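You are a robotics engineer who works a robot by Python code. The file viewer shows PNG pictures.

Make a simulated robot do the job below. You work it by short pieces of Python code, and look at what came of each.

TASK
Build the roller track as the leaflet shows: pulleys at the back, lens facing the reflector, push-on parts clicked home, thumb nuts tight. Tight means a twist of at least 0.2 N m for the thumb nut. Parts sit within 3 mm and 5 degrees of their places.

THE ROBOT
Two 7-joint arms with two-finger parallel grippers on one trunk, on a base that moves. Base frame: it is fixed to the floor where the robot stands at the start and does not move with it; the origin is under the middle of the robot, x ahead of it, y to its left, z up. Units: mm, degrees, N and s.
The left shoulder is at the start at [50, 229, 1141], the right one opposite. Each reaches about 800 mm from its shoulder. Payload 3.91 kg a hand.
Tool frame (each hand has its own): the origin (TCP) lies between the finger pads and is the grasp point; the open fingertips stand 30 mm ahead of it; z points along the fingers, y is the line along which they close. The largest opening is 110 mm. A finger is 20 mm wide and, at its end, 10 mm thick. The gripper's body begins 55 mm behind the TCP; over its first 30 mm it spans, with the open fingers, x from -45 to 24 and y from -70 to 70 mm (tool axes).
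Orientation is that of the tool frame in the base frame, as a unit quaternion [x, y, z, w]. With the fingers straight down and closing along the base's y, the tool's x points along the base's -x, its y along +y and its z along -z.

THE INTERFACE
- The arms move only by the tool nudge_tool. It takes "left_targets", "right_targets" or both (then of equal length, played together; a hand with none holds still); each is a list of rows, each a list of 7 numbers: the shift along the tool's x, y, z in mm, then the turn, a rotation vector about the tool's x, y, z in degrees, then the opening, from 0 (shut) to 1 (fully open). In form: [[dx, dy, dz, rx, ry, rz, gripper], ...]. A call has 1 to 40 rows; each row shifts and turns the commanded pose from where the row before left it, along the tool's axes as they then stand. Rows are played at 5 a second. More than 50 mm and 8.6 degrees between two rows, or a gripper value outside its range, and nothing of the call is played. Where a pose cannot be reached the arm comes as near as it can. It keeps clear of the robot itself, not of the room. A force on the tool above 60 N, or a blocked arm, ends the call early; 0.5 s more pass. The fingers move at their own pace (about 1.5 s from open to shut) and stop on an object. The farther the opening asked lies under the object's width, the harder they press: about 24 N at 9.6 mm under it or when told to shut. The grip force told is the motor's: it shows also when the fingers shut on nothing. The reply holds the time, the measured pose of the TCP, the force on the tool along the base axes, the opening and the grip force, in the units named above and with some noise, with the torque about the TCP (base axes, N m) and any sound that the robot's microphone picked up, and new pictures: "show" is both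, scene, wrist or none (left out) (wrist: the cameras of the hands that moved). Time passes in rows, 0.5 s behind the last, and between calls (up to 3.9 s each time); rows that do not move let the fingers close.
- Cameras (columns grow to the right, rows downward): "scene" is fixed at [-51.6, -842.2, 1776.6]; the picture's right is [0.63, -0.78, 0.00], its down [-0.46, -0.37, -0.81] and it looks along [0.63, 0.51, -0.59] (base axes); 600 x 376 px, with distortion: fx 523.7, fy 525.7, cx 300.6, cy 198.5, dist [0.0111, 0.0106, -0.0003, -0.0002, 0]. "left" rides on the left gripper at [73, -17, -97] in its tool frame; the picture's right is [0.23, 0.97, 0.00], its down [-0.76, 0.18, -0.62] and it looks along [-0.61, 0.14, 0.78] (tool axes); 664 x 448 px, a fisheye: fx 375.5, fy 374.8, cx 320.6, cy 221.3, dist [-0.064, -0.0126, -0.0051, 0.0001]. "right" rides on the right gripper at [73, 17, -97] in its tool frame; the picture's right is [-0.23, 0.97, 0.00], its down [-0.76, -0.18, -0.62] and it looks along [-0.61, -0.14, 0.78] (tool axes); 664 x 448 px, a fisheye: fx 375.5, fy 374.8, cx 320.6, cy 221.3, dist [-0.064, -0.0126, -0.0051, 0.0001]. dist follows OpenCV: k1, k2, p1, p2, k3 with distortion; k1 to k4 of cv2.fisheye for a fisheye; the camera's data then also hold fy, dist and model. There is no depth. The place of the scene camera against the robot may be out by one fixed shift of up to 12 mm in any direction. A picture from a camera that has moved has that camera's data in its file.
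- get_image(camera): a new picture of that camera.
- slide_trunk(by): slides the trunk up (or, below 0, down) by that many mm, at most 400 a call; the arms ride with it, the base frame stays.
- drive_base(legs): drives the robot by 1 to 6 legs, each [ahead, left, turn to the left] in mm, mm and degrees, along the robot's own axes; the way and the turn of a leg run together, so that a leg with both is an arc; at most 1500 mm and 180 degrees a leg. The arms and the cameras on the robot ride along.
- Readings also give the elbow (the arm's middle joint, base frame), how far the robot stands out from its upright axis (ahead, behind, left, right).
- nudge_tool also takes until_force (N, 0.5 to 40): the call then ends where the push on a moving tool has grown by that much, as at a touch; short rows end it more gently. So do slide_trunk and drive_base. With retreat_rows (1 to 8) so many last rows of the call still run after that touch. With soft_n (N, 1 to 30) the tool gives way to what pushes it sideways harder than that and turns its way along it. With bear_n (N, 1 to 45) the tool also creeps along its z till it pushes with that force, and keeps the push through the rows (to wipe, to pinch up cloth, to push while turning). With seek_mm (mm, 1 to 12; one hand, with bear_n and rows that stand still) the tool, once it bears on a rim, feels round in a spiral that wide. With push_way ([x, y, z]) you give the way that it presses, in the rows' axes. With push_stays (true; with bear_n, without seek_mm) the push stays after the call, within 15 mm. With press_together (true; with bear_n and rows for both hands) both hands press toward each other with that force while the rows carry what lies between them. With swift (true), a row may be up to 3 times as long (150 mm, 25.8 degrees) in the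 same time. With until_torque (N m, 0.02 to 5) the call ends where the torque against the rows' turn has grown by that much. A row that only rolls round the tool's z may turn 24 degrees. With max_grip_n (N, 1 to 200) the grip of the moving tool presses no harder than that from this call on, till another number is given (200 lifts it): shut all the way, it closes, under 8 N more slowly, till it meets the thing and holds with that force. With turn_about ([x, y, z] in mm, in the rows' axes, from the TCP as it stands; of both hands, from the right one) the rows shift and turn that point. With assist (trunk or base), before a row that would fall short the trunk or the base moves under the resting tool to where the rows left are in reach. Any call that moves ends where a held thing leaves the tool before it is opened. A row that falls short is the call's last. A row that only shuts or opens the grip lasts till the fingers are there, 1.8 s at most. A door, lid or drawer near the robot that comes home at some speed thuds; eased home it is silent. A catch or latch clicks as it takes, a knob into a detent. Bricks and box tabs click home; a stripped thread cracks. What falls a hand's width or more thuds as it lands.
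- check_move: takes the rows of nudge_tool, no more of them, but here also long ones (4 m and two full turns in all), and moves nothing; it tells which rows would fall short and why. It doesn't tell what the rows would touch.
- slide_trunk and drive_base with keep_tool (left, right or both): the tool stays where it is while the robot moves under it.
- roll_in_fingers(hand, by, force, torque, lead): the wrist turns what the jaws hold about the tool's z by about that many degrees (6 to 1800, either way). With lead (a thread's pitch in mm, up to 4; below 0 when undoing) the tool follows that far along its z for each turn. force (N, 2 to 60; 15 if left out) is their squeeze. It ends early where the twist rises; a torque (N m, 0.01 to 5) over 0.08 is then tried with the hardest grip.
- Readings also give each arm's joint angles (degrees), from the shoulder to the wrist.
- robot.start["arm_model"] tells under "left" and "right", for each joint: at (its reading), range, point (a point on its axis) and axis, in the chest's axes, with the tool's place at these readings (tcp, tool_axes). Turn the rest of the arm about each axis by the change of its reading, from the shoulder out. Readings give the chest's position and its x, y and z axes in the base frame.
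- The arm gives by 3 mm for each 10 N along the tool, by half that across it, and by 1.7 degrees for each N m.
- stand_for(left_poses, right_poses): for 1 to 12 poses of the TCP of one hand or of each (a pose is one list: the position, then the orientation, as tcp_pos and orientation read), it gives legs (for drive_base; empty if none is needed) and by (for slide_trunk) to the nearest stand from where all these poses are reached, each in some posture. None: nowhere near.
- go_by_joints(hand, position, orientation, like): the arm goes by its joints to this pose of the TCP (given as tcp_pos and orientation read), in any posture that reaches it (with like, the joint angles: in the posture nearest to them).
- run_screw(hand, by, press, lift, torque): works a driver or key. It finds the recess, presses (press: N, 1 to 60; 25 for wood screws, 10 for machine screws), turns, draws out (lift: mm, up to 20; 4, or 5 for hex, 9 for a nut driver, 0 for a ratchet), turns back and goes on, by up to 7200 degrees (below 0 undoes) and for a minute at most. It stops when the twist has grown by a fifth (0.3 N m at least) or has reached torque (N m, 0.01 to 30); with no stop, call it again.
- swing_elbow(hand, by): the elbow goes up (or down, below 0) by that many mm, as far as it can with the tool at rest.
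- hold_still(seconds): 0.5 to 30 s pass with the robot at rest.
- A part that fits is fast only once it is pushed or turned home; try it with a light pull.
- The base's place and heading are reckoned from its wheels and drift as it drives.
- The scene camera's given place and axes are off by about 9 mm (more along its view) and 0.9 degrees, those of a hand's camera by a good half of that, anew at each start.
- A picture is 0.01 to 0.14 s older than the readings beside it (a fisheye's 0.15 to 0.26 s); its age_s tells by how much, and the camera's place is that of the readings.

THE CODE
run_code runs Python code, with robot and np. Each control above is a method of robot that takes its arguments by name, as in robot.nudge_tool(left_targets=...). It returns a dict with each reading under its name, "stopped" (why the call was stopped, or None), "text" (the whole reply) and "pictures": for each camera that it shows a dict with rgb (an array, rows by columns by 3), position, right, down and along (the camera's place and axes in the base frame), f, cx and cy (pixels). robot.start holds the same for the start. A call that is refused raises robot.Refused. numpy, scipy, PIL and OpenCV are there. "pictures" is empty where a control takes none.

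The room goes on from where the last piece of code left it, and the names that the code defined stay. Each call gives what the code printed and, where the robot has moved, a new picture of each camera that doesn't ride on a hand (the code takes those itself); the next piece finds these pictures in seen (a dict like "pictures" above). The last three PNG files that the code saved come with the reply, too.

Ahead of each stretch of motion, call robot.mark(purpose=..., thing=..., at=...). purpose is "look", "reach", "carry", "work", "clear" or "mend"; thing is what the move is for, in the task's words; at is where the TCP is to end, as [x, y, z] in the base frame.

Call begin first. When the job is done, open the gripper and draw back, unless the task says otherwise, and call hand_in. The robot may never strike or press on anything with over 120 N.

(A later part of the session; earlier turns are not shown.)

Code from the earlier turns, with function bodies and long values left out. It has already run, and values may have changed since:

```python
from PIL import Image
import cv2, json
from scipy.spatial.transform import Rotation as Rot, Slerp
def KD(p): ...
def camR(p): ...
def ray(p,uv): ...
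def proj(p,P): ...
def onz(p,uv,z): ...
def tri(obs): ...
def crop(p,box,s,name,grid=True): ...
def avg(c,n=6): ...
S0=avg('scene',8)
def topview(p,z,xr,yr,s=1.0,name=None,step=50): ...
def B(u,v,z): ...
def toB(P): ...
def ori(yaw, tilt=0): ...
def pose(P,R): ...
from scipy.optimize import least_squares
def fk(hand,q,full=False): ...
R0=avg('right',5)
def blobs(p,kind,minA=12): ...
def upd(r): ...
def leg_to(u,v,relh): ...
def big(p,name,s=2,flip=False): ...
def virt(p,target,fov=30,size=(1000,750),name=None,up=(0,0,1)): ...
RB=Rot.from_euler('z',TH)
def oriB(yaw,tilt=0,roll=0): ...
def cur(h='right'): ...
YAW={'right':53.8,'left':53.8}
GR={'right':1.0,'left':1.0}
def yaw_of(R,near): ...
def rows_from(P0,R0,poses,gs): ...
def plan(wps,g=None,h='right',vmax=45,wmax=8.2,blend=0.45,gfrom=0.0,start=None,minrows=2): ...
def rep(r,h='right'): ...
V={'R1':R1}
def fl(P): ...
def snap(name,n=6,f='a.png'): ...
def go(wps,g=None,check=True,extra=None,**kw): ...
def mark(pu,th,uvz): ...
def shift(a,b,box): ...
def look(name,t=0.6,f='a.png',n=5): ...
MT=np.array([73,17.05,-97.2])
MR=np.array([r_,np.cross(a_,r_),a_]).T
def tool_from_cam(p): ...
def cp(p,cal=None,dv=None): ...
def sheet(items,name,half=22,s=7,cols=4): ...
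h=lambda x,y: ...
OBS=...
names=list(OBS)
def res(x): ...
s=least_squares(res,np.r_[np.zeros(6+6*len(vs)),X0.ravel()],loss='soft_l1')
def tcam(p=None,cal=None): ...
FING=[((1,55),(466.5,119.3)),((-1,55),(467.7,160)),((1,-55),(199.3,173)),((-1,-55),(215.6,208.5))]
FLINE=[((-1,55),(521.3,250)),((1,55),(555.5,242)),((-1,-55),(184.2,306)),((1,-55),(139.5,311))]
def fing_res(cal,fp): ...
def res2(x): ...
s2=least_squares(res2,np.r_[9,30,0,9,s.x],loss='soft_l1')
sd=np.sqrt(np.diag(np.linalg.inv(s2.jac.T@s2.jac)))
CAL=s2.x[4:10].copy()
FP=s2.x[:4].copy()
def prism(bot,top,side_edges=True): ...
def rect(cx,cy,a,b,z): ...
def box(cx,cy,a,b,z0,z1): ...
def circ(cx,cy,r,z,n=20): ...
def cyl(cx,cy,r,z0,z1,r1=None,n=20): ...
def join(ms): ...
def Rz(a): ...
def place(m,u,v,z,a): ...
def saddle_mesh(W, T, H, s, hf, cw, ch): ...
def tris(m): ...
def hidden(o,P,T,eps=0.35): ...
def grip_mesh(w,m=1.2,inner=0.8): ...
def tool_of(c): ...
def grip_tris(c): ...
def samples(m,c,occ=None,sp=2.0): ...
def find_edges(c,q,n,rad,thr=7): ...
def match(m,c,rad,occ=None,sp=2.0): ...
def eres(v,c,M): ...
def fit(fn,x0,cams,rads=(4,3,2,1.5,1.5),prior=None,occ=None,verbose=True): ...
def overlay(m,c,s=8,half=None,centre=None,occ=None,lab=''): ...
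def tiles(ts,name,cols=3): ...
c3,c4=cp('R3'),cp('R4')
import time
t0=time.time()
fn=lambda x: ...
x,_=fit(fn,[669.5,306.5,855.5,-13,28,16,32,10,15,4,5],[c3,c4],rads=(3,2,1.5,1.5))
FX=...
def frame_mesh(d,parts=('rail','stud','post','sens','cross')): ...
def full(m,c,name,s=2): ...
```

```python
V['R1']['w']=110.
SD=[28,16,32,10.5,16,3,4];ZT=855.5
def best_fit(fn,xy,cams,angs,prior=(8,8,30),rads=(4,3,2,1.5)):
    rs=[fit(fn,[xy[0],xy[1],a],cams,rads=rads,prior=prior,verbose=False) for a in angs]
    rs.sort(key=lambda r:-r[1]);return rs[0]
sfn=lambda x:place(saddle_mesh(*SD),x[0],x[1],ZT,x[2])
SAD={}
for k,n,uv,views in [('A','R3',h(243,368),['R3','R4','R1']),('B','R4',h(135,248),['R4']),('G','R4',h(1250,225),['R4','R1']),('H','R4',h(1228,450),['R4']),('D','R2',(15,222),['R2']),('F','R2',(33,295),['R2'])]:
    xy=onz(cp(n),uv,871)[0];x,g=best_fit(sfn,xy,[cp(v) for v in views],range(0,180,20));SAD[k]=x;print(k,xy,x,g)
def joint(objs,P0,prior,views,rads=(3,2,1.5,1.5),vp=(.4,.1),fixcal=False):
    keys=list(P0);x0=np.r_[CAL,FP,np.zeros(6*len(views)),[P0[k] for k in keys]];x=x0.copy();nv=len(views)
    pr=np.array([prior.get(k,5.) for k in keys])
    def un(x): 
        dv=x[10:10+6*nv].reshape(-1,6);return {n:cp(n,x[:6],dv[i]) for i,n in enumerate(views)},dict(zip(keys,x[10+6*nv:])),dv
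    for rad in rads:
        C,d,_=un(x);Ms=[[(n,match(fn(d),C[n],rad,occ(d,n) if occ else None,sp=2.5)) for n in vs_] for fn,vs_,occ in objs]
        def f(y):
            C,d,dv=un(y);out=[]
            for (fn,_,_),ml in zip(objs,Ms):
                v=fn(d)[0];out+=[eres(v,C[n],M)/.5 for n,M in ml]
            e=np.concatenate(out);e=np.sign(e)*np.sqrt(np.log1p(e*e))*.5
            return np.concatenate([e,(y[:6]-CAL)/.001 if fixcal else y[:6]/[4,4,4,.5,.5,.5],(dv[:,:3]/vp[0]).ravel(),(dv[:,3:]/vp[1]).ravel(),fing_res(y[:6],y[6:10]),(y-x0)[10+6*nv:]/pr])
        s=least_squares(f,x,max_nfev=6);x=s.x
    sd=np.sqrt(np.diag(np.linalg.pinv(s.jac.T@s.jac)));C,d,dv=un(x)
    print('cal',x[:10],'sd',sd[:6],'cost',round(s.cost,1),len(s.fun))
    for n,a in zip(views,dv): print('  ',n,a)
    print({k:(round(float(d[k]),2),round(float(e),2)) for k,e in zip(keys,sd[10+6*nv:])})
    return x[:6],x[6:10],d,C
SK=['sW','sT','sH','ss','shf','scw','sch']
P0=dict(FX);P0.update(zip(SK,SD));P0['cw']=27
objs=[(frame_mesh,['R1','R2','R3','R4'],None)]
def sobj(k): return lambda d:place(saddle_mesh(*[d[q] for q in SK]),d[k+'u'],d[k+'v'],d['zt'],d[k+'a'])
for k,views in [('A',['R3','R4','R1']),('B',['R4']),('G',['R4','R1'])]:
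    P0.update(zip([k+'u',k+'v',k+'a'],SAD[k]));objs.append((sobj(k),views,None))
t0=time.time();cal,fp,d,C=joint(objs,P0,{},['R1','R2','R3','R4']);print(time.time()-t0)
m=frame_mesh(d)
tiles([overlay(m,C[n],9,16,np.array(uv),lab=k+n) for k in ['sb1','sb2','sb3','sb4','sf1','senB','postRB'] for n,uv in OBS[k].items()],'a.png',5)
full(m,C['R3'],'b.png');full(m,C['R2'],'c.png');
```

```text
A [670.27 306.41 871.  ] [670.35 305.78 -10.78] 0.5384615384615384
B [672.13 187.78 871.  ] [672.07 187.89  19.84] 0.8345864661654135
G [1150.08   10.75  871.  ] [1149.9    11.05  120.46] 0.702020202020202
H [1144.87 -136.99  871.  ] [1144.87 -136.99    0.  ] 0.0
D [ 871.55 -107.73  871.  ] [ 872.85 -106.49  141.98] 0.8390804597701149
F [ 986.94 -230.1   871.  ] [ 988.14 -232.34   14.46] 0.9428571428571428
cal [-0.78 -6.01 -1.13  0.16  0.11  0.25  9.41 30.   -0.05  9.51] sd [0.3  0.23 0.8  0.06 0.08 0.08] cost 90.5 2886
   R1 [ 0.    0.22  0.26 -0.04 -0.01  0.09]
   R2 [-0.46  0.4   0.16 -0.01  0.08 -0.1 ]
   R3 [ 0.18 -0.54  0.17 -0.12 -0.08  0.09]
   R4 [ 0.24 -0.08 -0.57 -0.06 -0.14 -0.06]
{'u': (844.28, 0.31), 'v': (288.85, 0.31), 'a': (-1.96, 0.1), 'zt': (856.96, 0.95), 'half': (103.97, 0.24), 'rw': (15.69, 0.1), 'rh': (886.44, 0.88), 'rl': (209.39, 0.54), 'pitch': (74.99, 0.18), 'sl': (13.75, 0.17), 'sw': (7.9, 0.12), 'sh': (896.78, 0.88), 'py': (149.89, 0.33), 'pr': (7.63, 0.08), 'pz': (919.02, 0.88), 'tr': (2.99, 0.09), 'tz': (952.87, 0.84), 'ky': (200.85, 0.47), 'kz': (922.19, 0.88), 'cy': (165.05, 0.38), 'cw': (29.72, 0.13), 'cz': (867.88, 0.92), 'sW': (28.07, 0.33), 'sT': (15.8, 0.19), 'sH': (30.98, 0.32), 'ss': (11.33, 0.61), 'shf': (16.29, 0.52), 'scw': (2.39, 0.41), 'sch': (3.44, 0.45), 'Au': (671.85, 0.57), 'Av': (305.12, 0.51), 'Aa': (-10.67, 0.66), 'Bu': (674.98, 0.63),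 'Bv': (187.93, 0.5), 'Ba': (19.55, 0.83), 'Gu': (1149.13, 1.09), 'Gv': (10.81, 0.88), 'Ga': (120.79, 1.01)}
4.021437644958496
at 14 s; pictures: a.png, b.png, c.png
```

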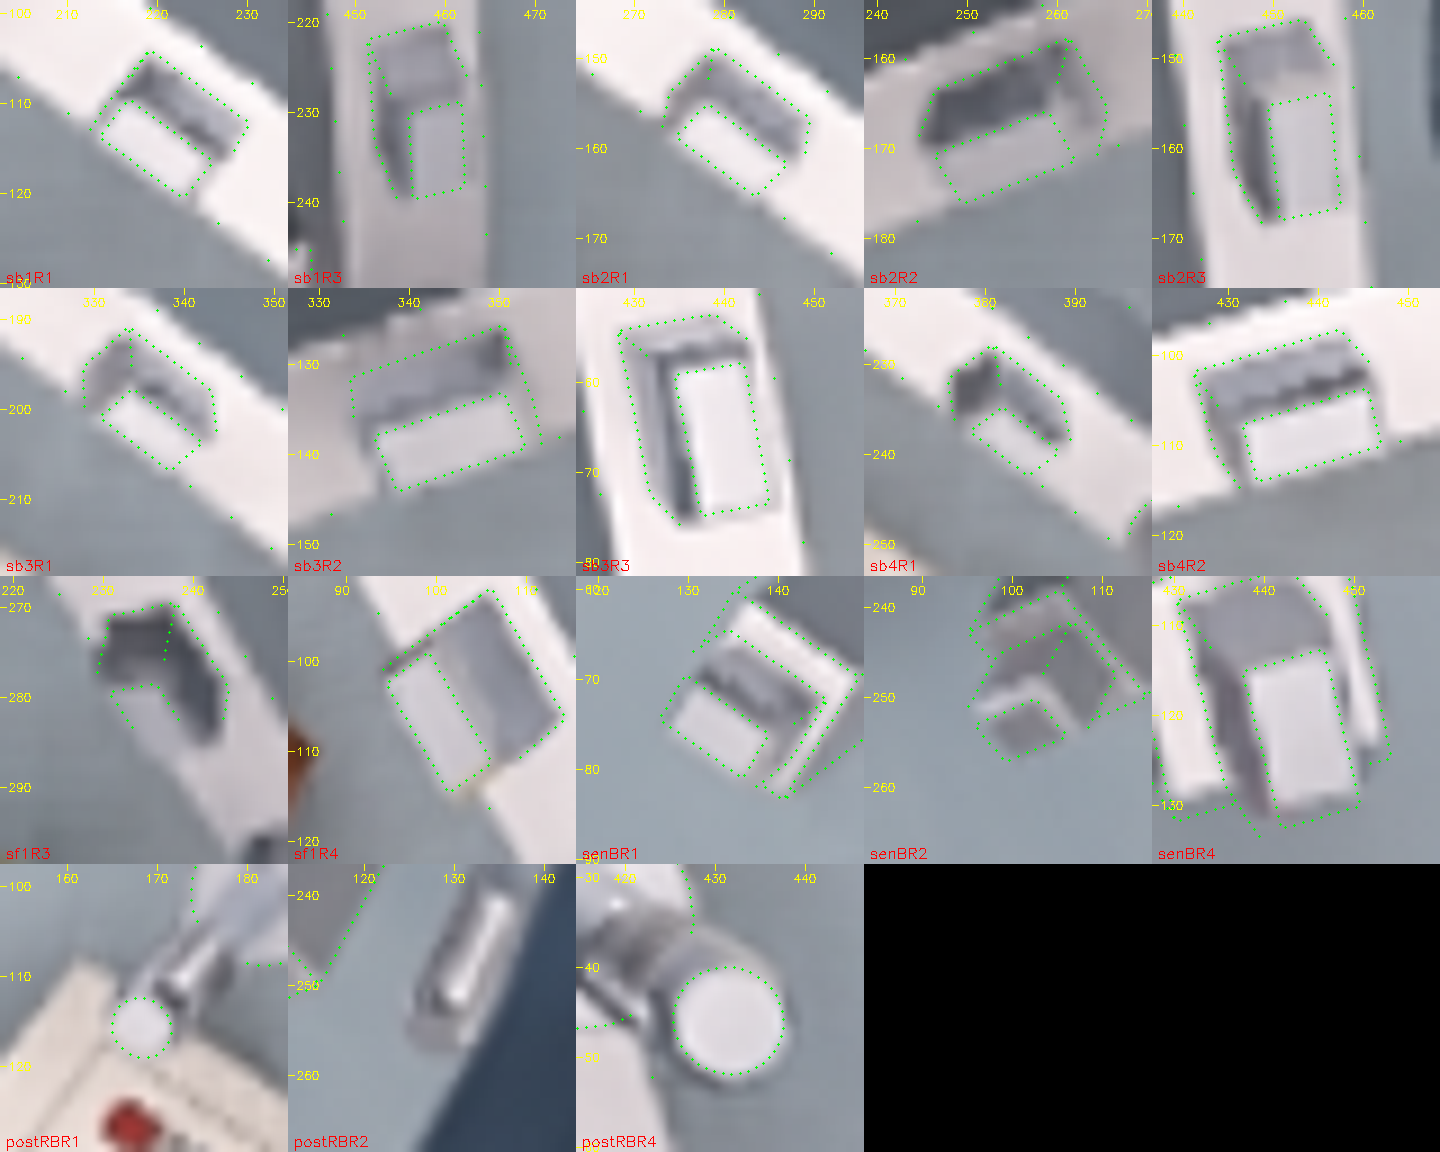

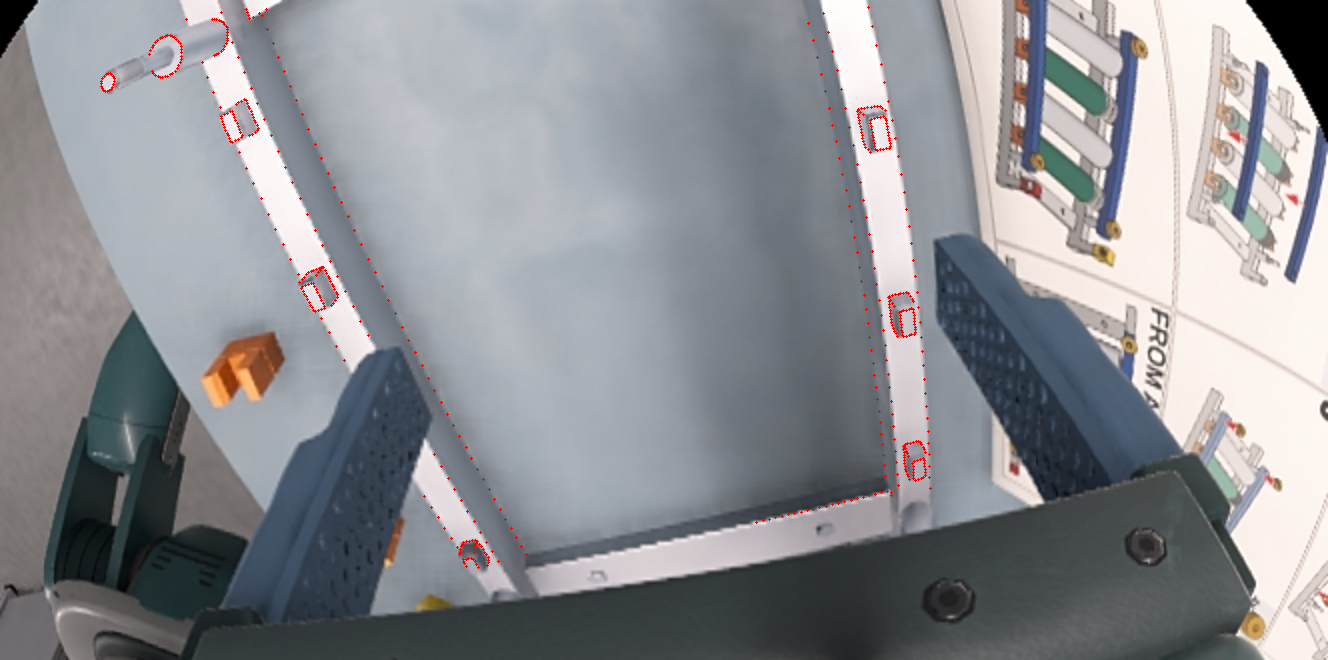

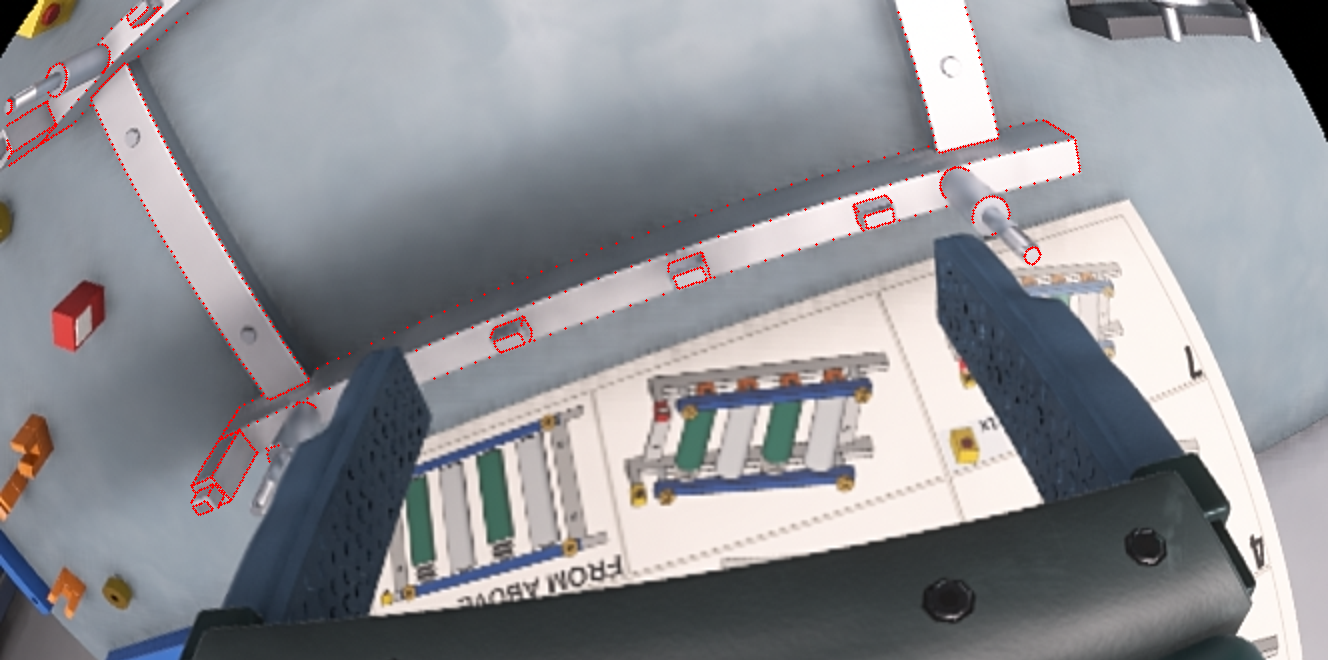

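```python
CAL=cal.copy();FP=fp.copy();FX={k:d[k] for k in FX};ZT=d['zt'];SD=[28,16,31,11.2,16.3,2.5,3.4]
for k in 'ABG': SAD[k]=np.array([d[k+'u'],d[k+'v'],d[k+'a']])
c1,c2,c3,c4=[C[n] for n in ['R1','R2','R3','R4']]
print('wall',onz(c4,[(645.5,100),(645,130),(637,215),(632,235)],ZT),onz(c1,[h(0,287),h(168,428)],ZT))
print('leaflet foot',onz(c4,[h(937,58)],ZT),onz(c1,[h(326,219)],ZT),onz(c2,[h(1128,200)],ZT))
# scene camera against the present frame
def cs(p,x):
    q=dict(p);Rb=RB.as_matrix().T;Rc=Rot.from_rotvec(np.radians(x[3:])).as_matrix()@Rb@camR(p);q.update(position=Rb@p['position']+x[:3],right=Rc[:,0],down=Rc[:,1],along=Rc[:,2]);return q
def FW(x,y,z,d=None): d=d or FX;return Rz(d['a'])@np.array([x,y,z])+[d['u'],d['v'],0]
pts=[(np.r_[SAD['A'][:2],872],(233.2,198.4)),(np.r_[SAD['B'][:2],872],(253.9,219.4)),(np.r_[SAD['G'][:2],872],(427.5,196)),(np.r_[SAD['D'][:2],872],(379.7,255.8)),(np.r_[SAD['F'][:2],872],(449.8,267.6)),
 (FW(-104,150,953),(232,144.5)),(FW(-104,-150,953),(280.7,197)),(FW(-60,165,869),(244.3,162)),(FW(60,165,869),(277.8,151.7)),(FW(60,-165,869),(334.7,205.3)),(FW(-60,-165,869),(298.5,219.5)),([1078.9,21,873],(406.3,200.7))]
s=least_squares(lambda x:np.r_[(proj(cs(S0,x),[a for a,b in pts])-[b for a,b in pts]).ravel()/.5,x[:3]/20],np.zeros(6));SC=s.x;print(SC,np.abs(s.fun).max())
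cS=cs(S0,SC)
print('leaflet top right',tri([(cS,(413.5,103.3)),(c1,h(57,727))]))
print('wall',onz(cS,[(542,266),(400,165),(292,83)],ZT),'corner',onz(cS,[(540,266),(340,375),(160,118)],ZT))
for k,uv in [('H',(465.1,224.3)),('D',(379.7,255.8)),('F',(449.8,267.6)),('E',(406.6,273.1)),('C',(331.6,325.8)),('G',(427.5,196))]:
    xy=onz(cS,uv,872)[0];x,g=best_fit(sfn,xy,[cS],range(0,180,15),rads=(2,1.5,1.5));print(k,x,g,SAD.get(k))
    if k in 'HEC': SAD[k]=x
d_=ray(cS,(592,143))[0]
for u in (1200,1220,1240): print('wall top',cS['position']+d_*(u-cS['position'][0])/d_[0])
# hand's outline, from the start picture
cS0=cs(S0,SC)
Sn=avg('scene',4);cn=cs(Sn,SC);P,Rt=tool_of(cp('R4'));m=grip_mesh(110,0,0);m=(m[0]@Rt.T+P,m[1],m[2])
Image.fromarray(overlay(m,cn,8,55,np.array([335,135]))).save('a.png')
crop(S0,(60,15,180,160),7,'b.png');crop(S0,(135,160,265,320),7,'c.png')
```

```text
wall [[1208.35    6.53  856.96]
 [1206.68  -31.5   856.96]
 [1209.33 -161.42  856.96]
 [1206.99 -197.77  856.96]] [[1204.76 -121.94  856.96]
 [1213.77   79.65  856.96]]
leaflet foot [[995.76 113.76 856.96]] [[996.58 116.78 856.96]] [[999.61 538.49 856.96]]
[-34.71  15.19   8.11  -1.1    0.57  -0.48] 1.7352978222832416
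leaflet top right (array([1145.98,  114.63, 1121.11]), [0.13, 0.13])
wall [[1199.02 -343.6   856.96]
 [1204.44  188.91  856.96]
 [1235.46  880.58  856.96]] corner [[1194.85 -340.91  856.96]
 [ 591.95 -319.83  856.96]
 [ 676.29  892.72  856.96]]
H [1143.54 -137.74  -17.54] 0.8571428571428571 [1144.87 -136.99    0.  ]
D [ 872.17 -105.81  139.81] 0.9636363636363636 [ 872.85 -106.49  141.98]
F [ 988.63 -233.     15.04] 0.8679245283018868 [ 988.14 -232.34   14.46]
E [ 888.07 -188.93   97.3 ] 0.9016393442622951 None
C [ 642.88 -217.97  -26.89] 0.890625 None
G [1148.04    9.18  124.16] 0.9215686274509803 [1149.13   10.81  120.79]
wall top [1200.   -345.82 1213.5 ]
wall top [1220.   -336.89 1202.28]
wall top [1240.   -327.96 1191.05]
at 14 s; pictures: a.png, b.png, c.png
```

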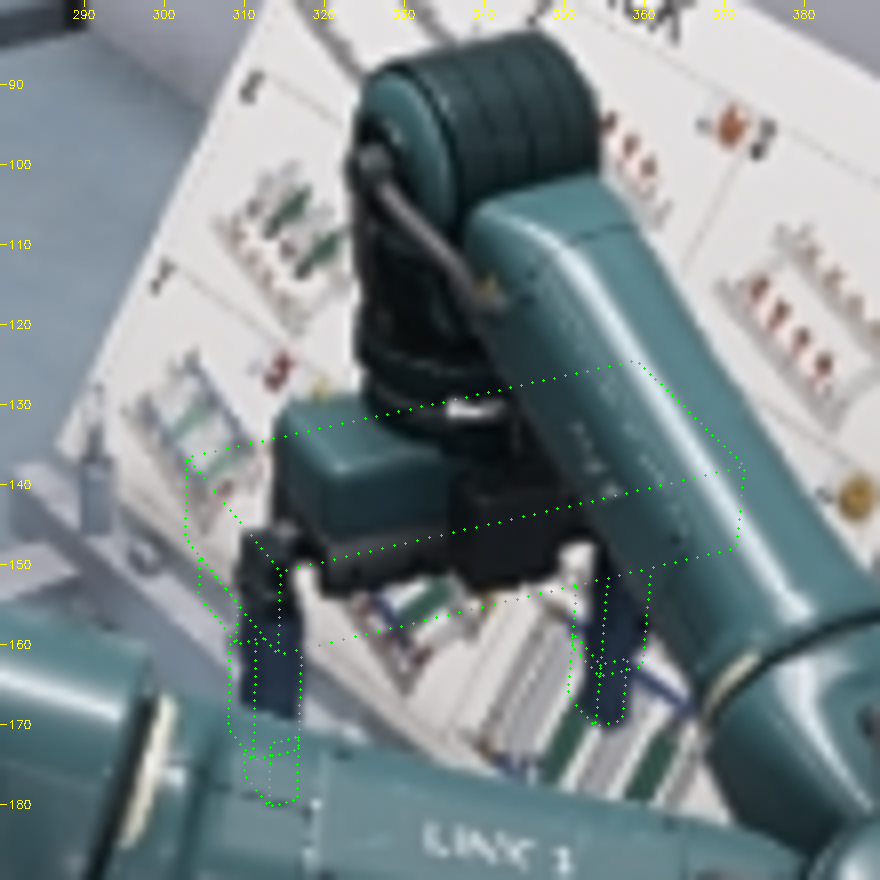

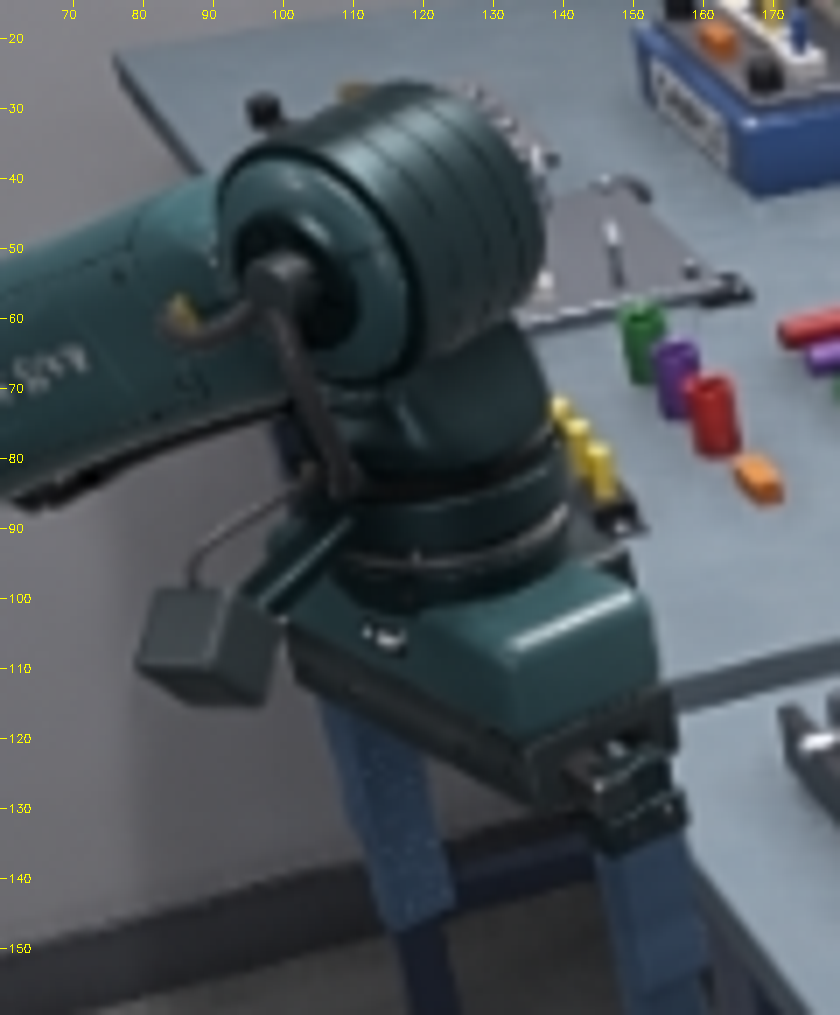

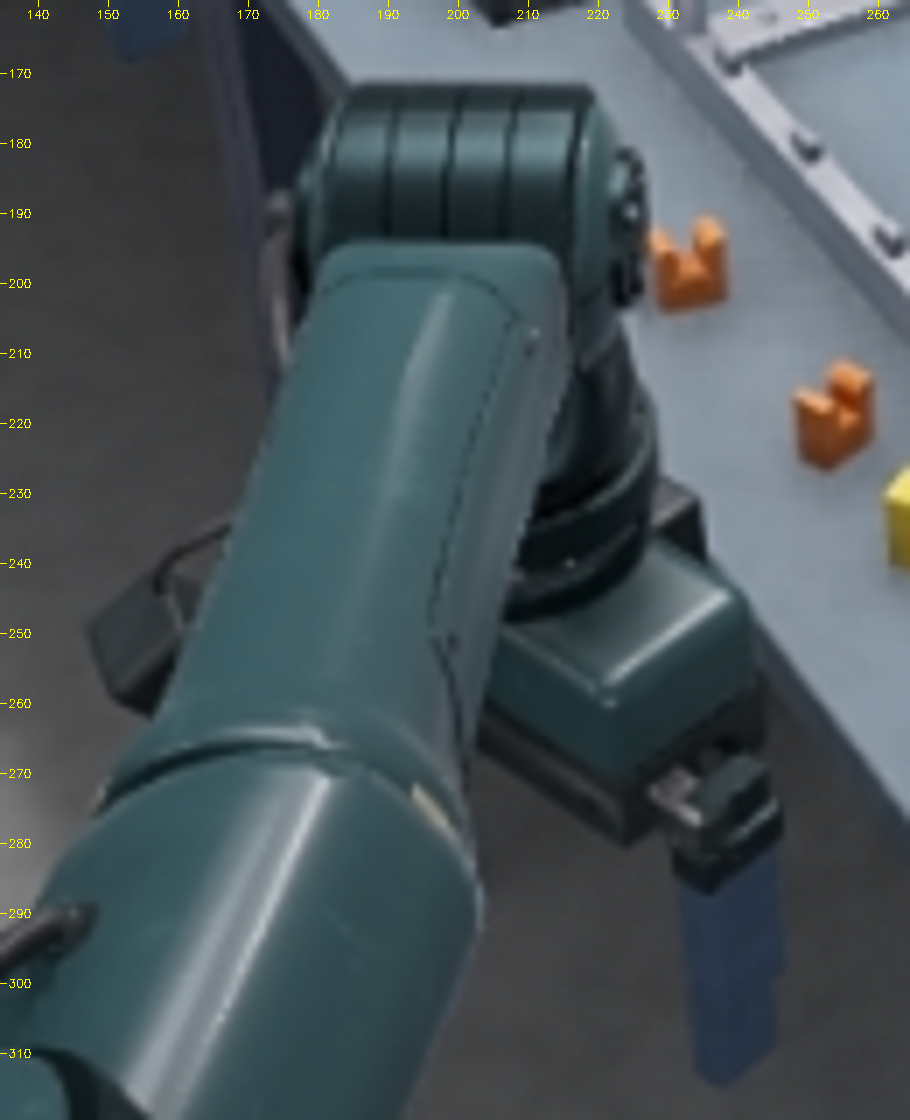

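```python
T=tcam()
for uv in [(587,235),(105,315),(330,295),(626,298),(80,378)]:
    d_=ray(T,uv)[0];print(T['position']+d_*(24-T['position'][0])/d_[0])
r=upd(robot.slide_trunk(by=115,keep_tool='right'));rep(r)
```

```text
[ 24.    52.92 -55.8 ]
[ 24.   -50.71 -55.56]
[ 24.     1.49 -56.72]
[ 24.    53.44 -72.82]
[ 24.   -51.58 -73.31]
t=15.9 right uvz=[ 885.1  114.  1019.2] yaw=-100.0 lean=[-0.25  0.06] w=109.9 gf=0.1 F=[ 0.2 -0.2  0.3] T=[-0.04  0.03  0.01] q=[-31.6, 67.3, 32.8, 130.2, -105.2, 101.5, 0.5] elb=[ 819. -175. 1156.] chest=[413.4, -3.8, 1255.2] stop=None
at 16 s; pictures: scene
```

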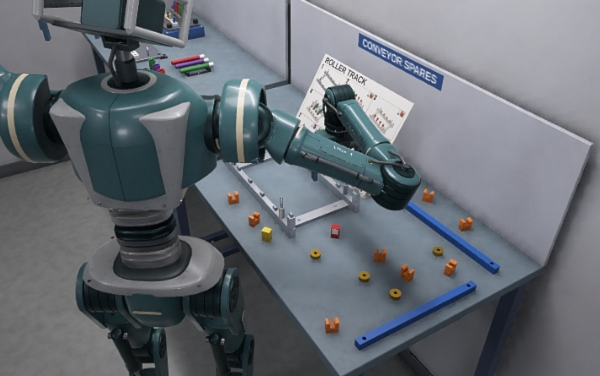

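```python
def grip_mesh(w,m=1.2,inner=0.8):
    ms=[box(-10,0,70+2*m,108+2*m,-125,-55+m)]
    for s in(1,-1):
        ms+=[box(0,s*(w/2+5+(m-inner)/2),19+2*m,10+m+inner,5,30+m),box(0,s*(w/2+8+(m-inner)/2),19+2*m,16+m+inner,-55,10),box(0,s*(w/2+9),26,20,-55,-42)]
    return join(ms)
def tpose(c):
    P,Rt=tool_of(c);a=np.degrees(np.arctan2(Rt[1,1],Rt[0,1]))-90;a+=360*round((YAW['right']-a)/360)
    return P,a,np.degrees(Rt[:2,2])
x=SAD['D'];mark('reach','orange saddle 1',(x[0],x[1],895))
go([(x[0],x[1]+15,1000,-45),(x[0],x[1],945,-39)],g=0.4);look('D1');c=cp('D1');print(tpose(c))
x,g=fit(sfn,x,[c],rads=(6,4,3,2,1.5))
fn=lambda x:place(saddle_mesh(*x[4:]),*x[:4])
x2,_=fit(fn,[x[0],x[1],ZT,x[2]]+SD,[c],rads=(2,1.5,1.5),prior=[5,5,.1,5]+[3]*7)
tiles([overlay(sfn(x),c,7),overlay(fn(x2),c,7)],'b.png')
```

```text
t=18.4 right uvz=[ 872.6 -107.1  945.2] yaw=-39.1 lean=[0.13 0.09] w=44.0 gf=0.1 F=[ 0.5  0.1 -0.3] T=[-0.01 -0.04 -0.01] q=[-57.9, 27.2, 63.4, 123.7, -119.0, 97.2, -111.2] elb=[ 604. -241. 1106.] chest=[413.4, -3.7, 1254.7] stop=None
(array([ 873.61, -106.61,  945.06]), np.float64(-39.21545324227929), array([-0.01,  0.22]))
fit [ 873.45 -104.36  141.98] sd [0.03 0.03 0.15] n 226 / 258 rms 0.34 good 0.74
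fit [ 873.53 -104.45  856.96  141.92   28.22   16.13   30.81   10.78   16.69    2.86    3.04] sd [0.08 0.08 0.1  0.14 0.11 0.06 0.25 0.32 0.46 0.17 0.35] n 229 / 259 rms 0.31 good 0.78
at 19 s; pictures: scene, a.png, b.png
```

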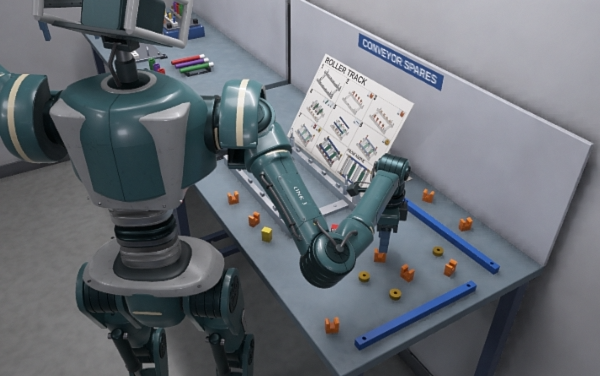

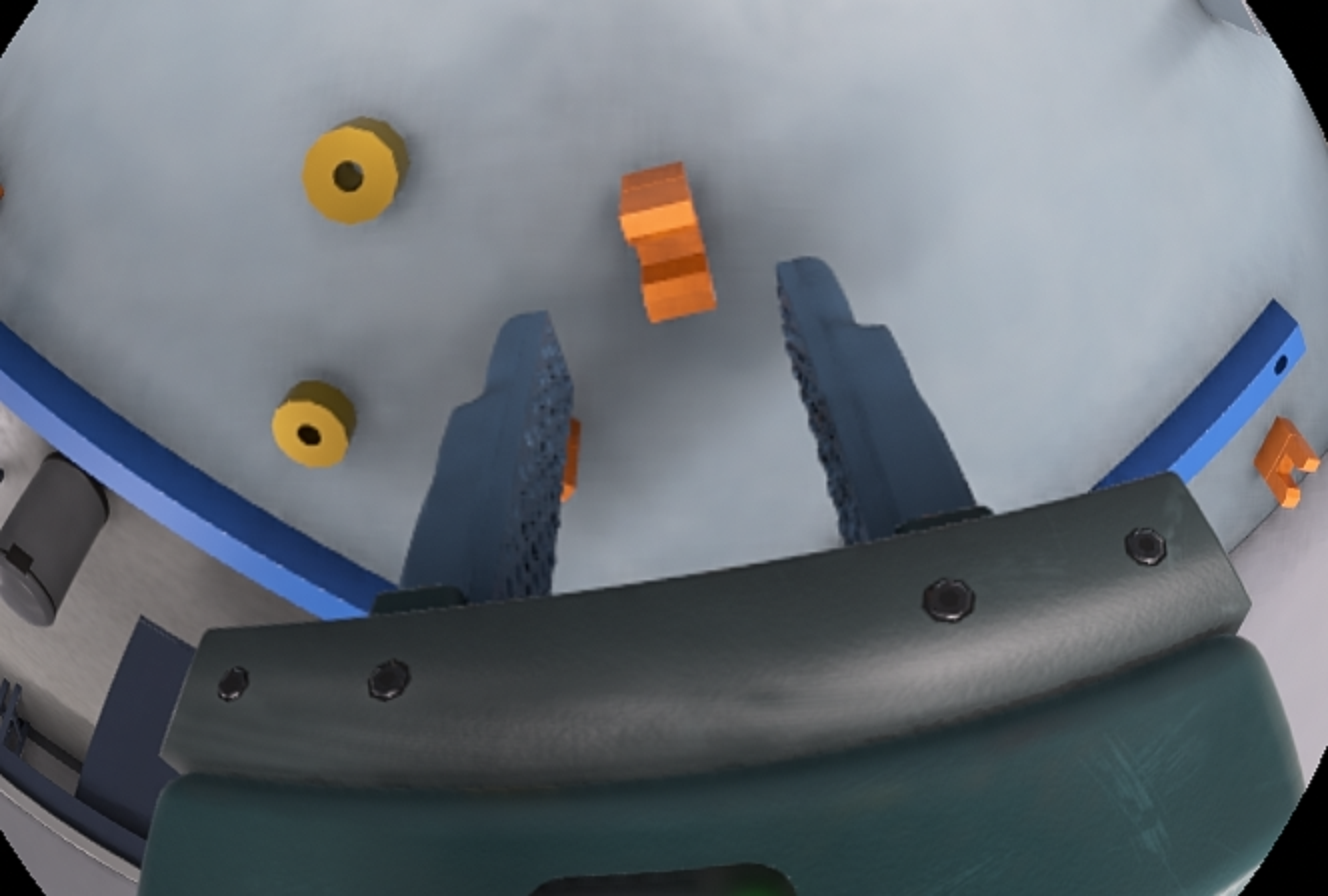

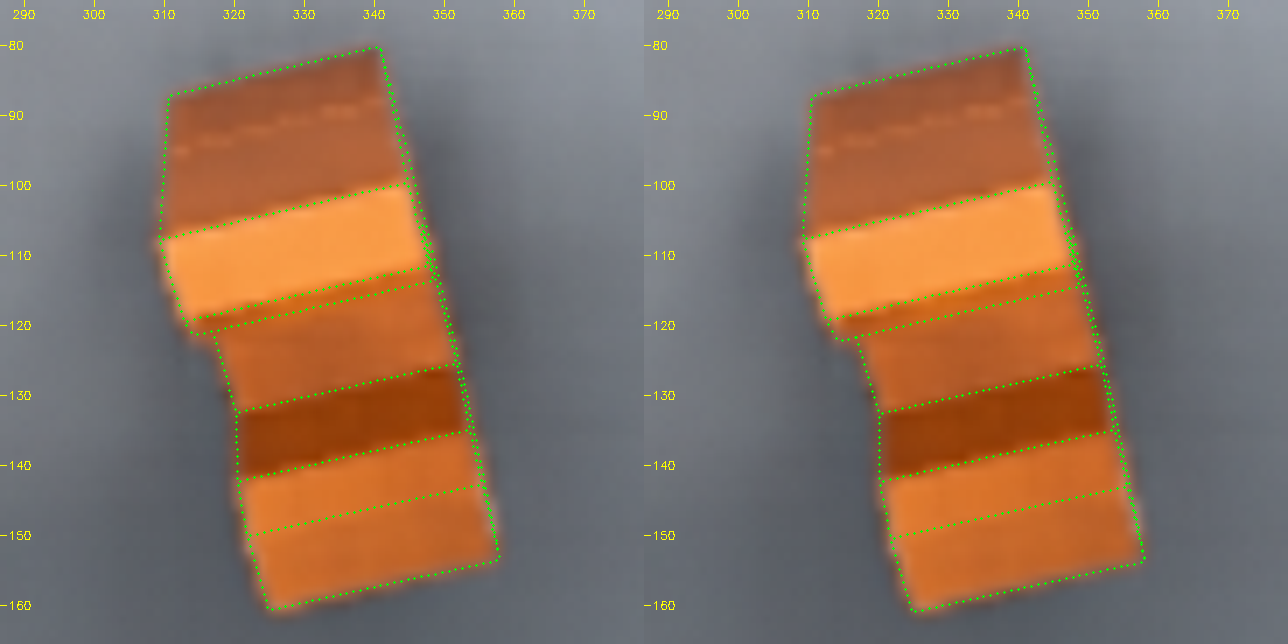

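```python
SD=[28.1,16.05,31,10.8,16.7,2.9,3.0]
def here(c):
    P,Rt=tool_of(c);return B(*P),RB*Rot.from_matrix(Rt)
def near(a,ref,per=180): return a+per*round((ref-a)/per)
def still(g,n=1): return [[0,0,0,0,0,0,float(g)]]*n
def hcam(name):
    q=tcam(name);return q
def inhand(name,meshfn,x0,prior,rads=(5,3,2,1.5),pivot=(0,0,15),verbose=True):
    # part upright under a downward tool; x = tool x,y,z of the part's foot, turn about tool y, z, x
    q=tcam(name)
    def fn(x):
        v,f,e=meshfn();v=v*[1,-1,-1];R=Rot.from_euler('yzx',x[3:6],degrees=True).as_matrix();return v@R.T+x[:3],f,e
    x,g=fit(fn,x0,[q],rads=rads,prior=prior,verbose=verbose);return x,g,fn(x),q
SAD['D']=x
r=go([(x[0],x[1],895,near(x[2],YAW['right']))],g=0.27,start=here(c),vmax=20,extra=still(0,2))
look('D2',0.5);print(tpose(cp('D2')))
hx,g,m,q=inhand('D2',lambda:saddle_mesh(*SD),[0,0,38,0,0,0],[3,3,3,2,2,1]);tiles([overlay(m,q,6)],'b.png')
```

```text
t=21.2 right uvz=[ 873.6 -103.7  895.5] yaw=-38.0 lean=[-0.02 -0.11] w=15.7 gf=24.5 F=[ 0.5  0.3 -0.4] T=[-0.02 -0.01  0.  ] q=[-52.7, 24.4, 55.6, 119.1, -127.1, 93.3, -115.3] elb=[ 596. -224. 1081.] chest=[413.4, -3.8, 1255.5] stop=None
   >> left_mean force: [-0.2, 0.1, 0.35] | right_mean force: [0.35, 0.01, -0.22]
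(array([ 874.23, -104.79,  893.56]), np.float64(-37.996086857885324), array([-0.05, -0.11]))
fit [ 0.22 -0.01 38.   -0.09  0.7   0.02] sd [0.11 0.12 0.2  0.11 0.31 0.18] n 184 / 214 rms 0.31 good 0.72
at 22 s; pictures: scene, a.png, b.png
```

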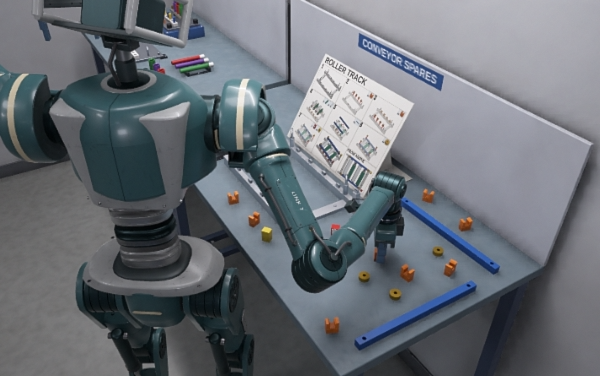

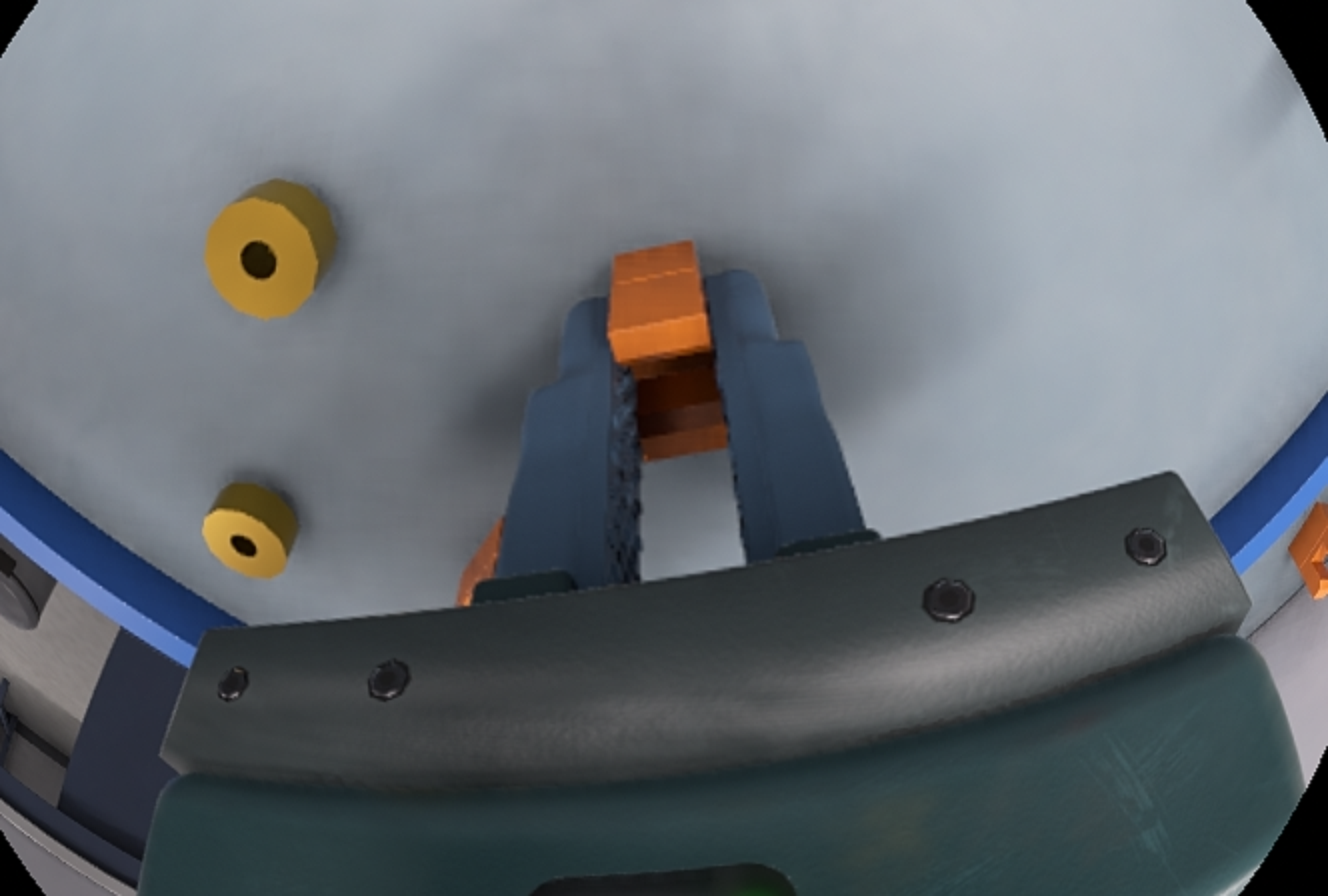

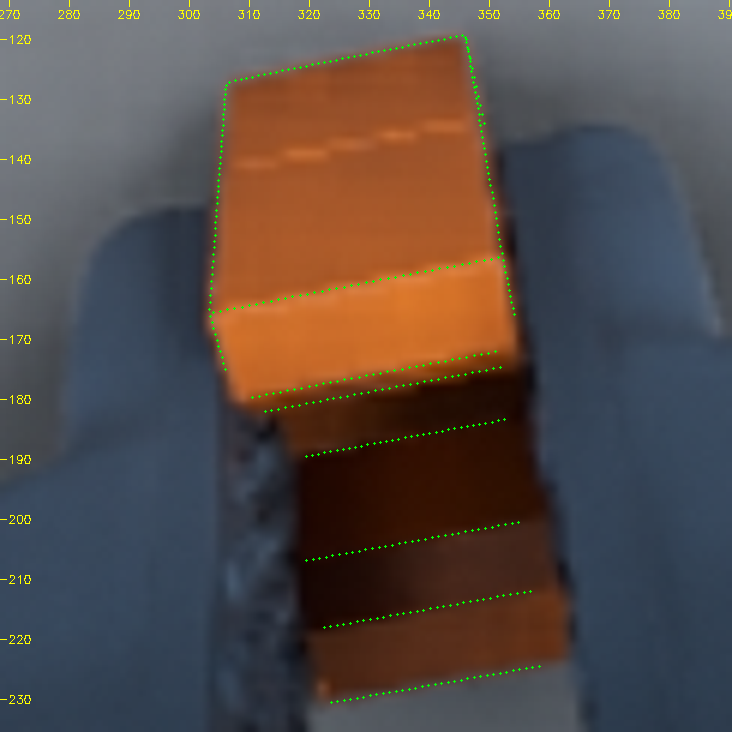

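```python
CMD=[B(x[0],x[1],895),oriB(near(x[2],YAW['right']))]
def apply_rows(rows):
    P,R=CMD
    for w in rows: P=P+R.apply(w[:3]);R=R*Rot.from_rotvec(np.radians(w[3:6]))
    CMD[:]=[P,R]
def nudge(rows,check=False,**nk):
    if check:
        t=robot.check_move(right_targets=rows)['text']
        if not t.startswith('every row'): print('CHECK:',t); raise RuntimeError('not in reach')
    r=upd(robot.nudge_tool(right_targets=rows,**nk));GR['right']=rows[-1][6];YAW['right']-=sum(w[5] for w in rows)
    if r['stopped'] or 'bear_n' in nk or 'soft_n' in nk: CMD[:]=cur()
    else: apply_rows(rows)
    rep(r);print('    cmd',toB(CMD[0]));return r
def go(wps,g=None,check=True,extra=None,pre=None,**kw):
    nk={k:kw.pop(k) for k in list(kw) if k in('until_force','max_grip_n','assist','soft_n')}
    rows,y,g1,end=plan(wps,g,start=tuple(CMD),**kw)
    return nudge((pre or [])+rows+(extra or []),check,**nk)
def look(name,t=0.5,f='a.png',n=5):
    if t: upd(robot.hold_still(seconds=t))
    p=snap(name,n,f);p['cmd']=tuple(CMD);return cc(name)
def cc(name,dv=None,pose=None):
    # camera from the commanded pose (bench frame); dv = shift and turn about the TCP
    p=V[name];P,R=pose or p['cmd'];P=toB(P);Rt=(RB.inv()*R).as_matrix()
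    if dv is not None: P=P+dv[:3];Rt=Rot.from_rotvec(np.radians(dv[3:6])).as_matrix()@Rt
    Rc=Rt@MR@Rot.from_rotvec(np.radians(CAL[3:6])).as_matrix();q=dict(p);q.update(position=P+Rt@(MT+CAL[:3]),right=Rc[:,0],down=Rc[:,1],along=Rc[:,2]);return q
def locate(name,m,held=None,rads=(4,3,2,1.5),prior=(3,3,1.5,.15,.15,.3),x0=None):
    x=np.zeros(6) if x0 is None else np.array(x0,float)
    for rad in rads:
        c=cc(name,x);occ=None
        if held is not None: P,Rt=tool_of(c);occ=(held[0]@Rt.T+P,held[1],held[2])
        M=match(m,c,rad,occ,sp=2.0)
        def f(y):
            e=eres(m[0],cc(name,y),M)/.5;return np.r_[np.sign(e)*np.sqrt(np.log1p(e*e))*.5,y/np.array(prior)]
        s=least_squares(f,x,max_nfev=12);x=s.x
    c=cc(name,x);e=eres(m[0],c,M)
    print('locate',x,'sd',np.sqrt(np.diag(np.linalg.inv(s.jac.T@s.jac))),'n',len(e),'/',M[6],'rms %.2f good %.2f'%(np.sqrt(np.mean(e*e)),(abs(e)<.45).sum()/M[6]))
    return x,c,occ
def full(m,c,name,s=2,occ=None):
    _,_,_,q,_=samples(m,c,occ,sp=1.5);im=np.array(Image.fromarray(c['rgb']).resize((c['rgb'].shape[1]*s,c['rgb'].shape[0]*s),Image.BICUBIC))
    for a in q: cv2.circle(im,(int(round((a[0]+.5)*s-.5)),int(round((a[1]+.5)*s-.5))),1,(255,0,0),-1)
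    im=im[:330*s]
    if name: Image.fromarray(im).save(name)
    return im
T=FW(104,112.5,0);mark('carry','orange saddle 1 to the back rail',(T[0],T[1],924.5))
yw=-90+FX['a']
go([(873.5,-104,985,-38),(T[0],T[1],1020,yw),(T[0],T[1],962,yw)])
c=look('P1');print(tpose(cp('P1')))
hx,g,hm,q=inhand('P1',lambda:saddle_mesh(*SD),[0,0,38,0,0,0],[3,3,3,2,2,1])
dv,c,occ=locate('P1',frame_mesh(FX),hm);full(frame_mesh(FX),c,'a.png',occ=occ);tiles([overlay(frame_mesh(FX),c,8,50,np.array([325,120]),occ)],'b.png')
```

```text
t=25.3 right uvz=[950.6 398.9 961.1] yaw=-91.8 lean=[ 0.14 -0.39] w=15.7 gf=23.8 F=[ 0.7 -0.1 -0.3] T=[ 0.    0.02 -0.04] q=[52.1, 33.3, -41.9, 73.2, -127.7, 101.6, -11.7] elb=[ 866.  114. 1104.] chest=[412.4, -3.1, 1255.3] stop=None
    cmd [952.06 397.74 962.  ]
(array([950.61, 398.06, 961.37]), np.float64(-91.80433274258101), array([ 0.23, -0.19]))
fit [ 0.71  0.61 37.62  0.07  0.13 -0.89] sd [0.11 0.09 0.18 0.13 0.34 0.13] n 192 / 218 rms 0.39 good 0.71
locate [ 0.04  0.69 -1.19 -0.13 -0.25  0.17] sd [0.08 0.11 0.27 0.06 0.06 0.04] n 485 / 510 rms 0.39 good 0.79
at 26 s; pictures: scene, a.png, b.png
```

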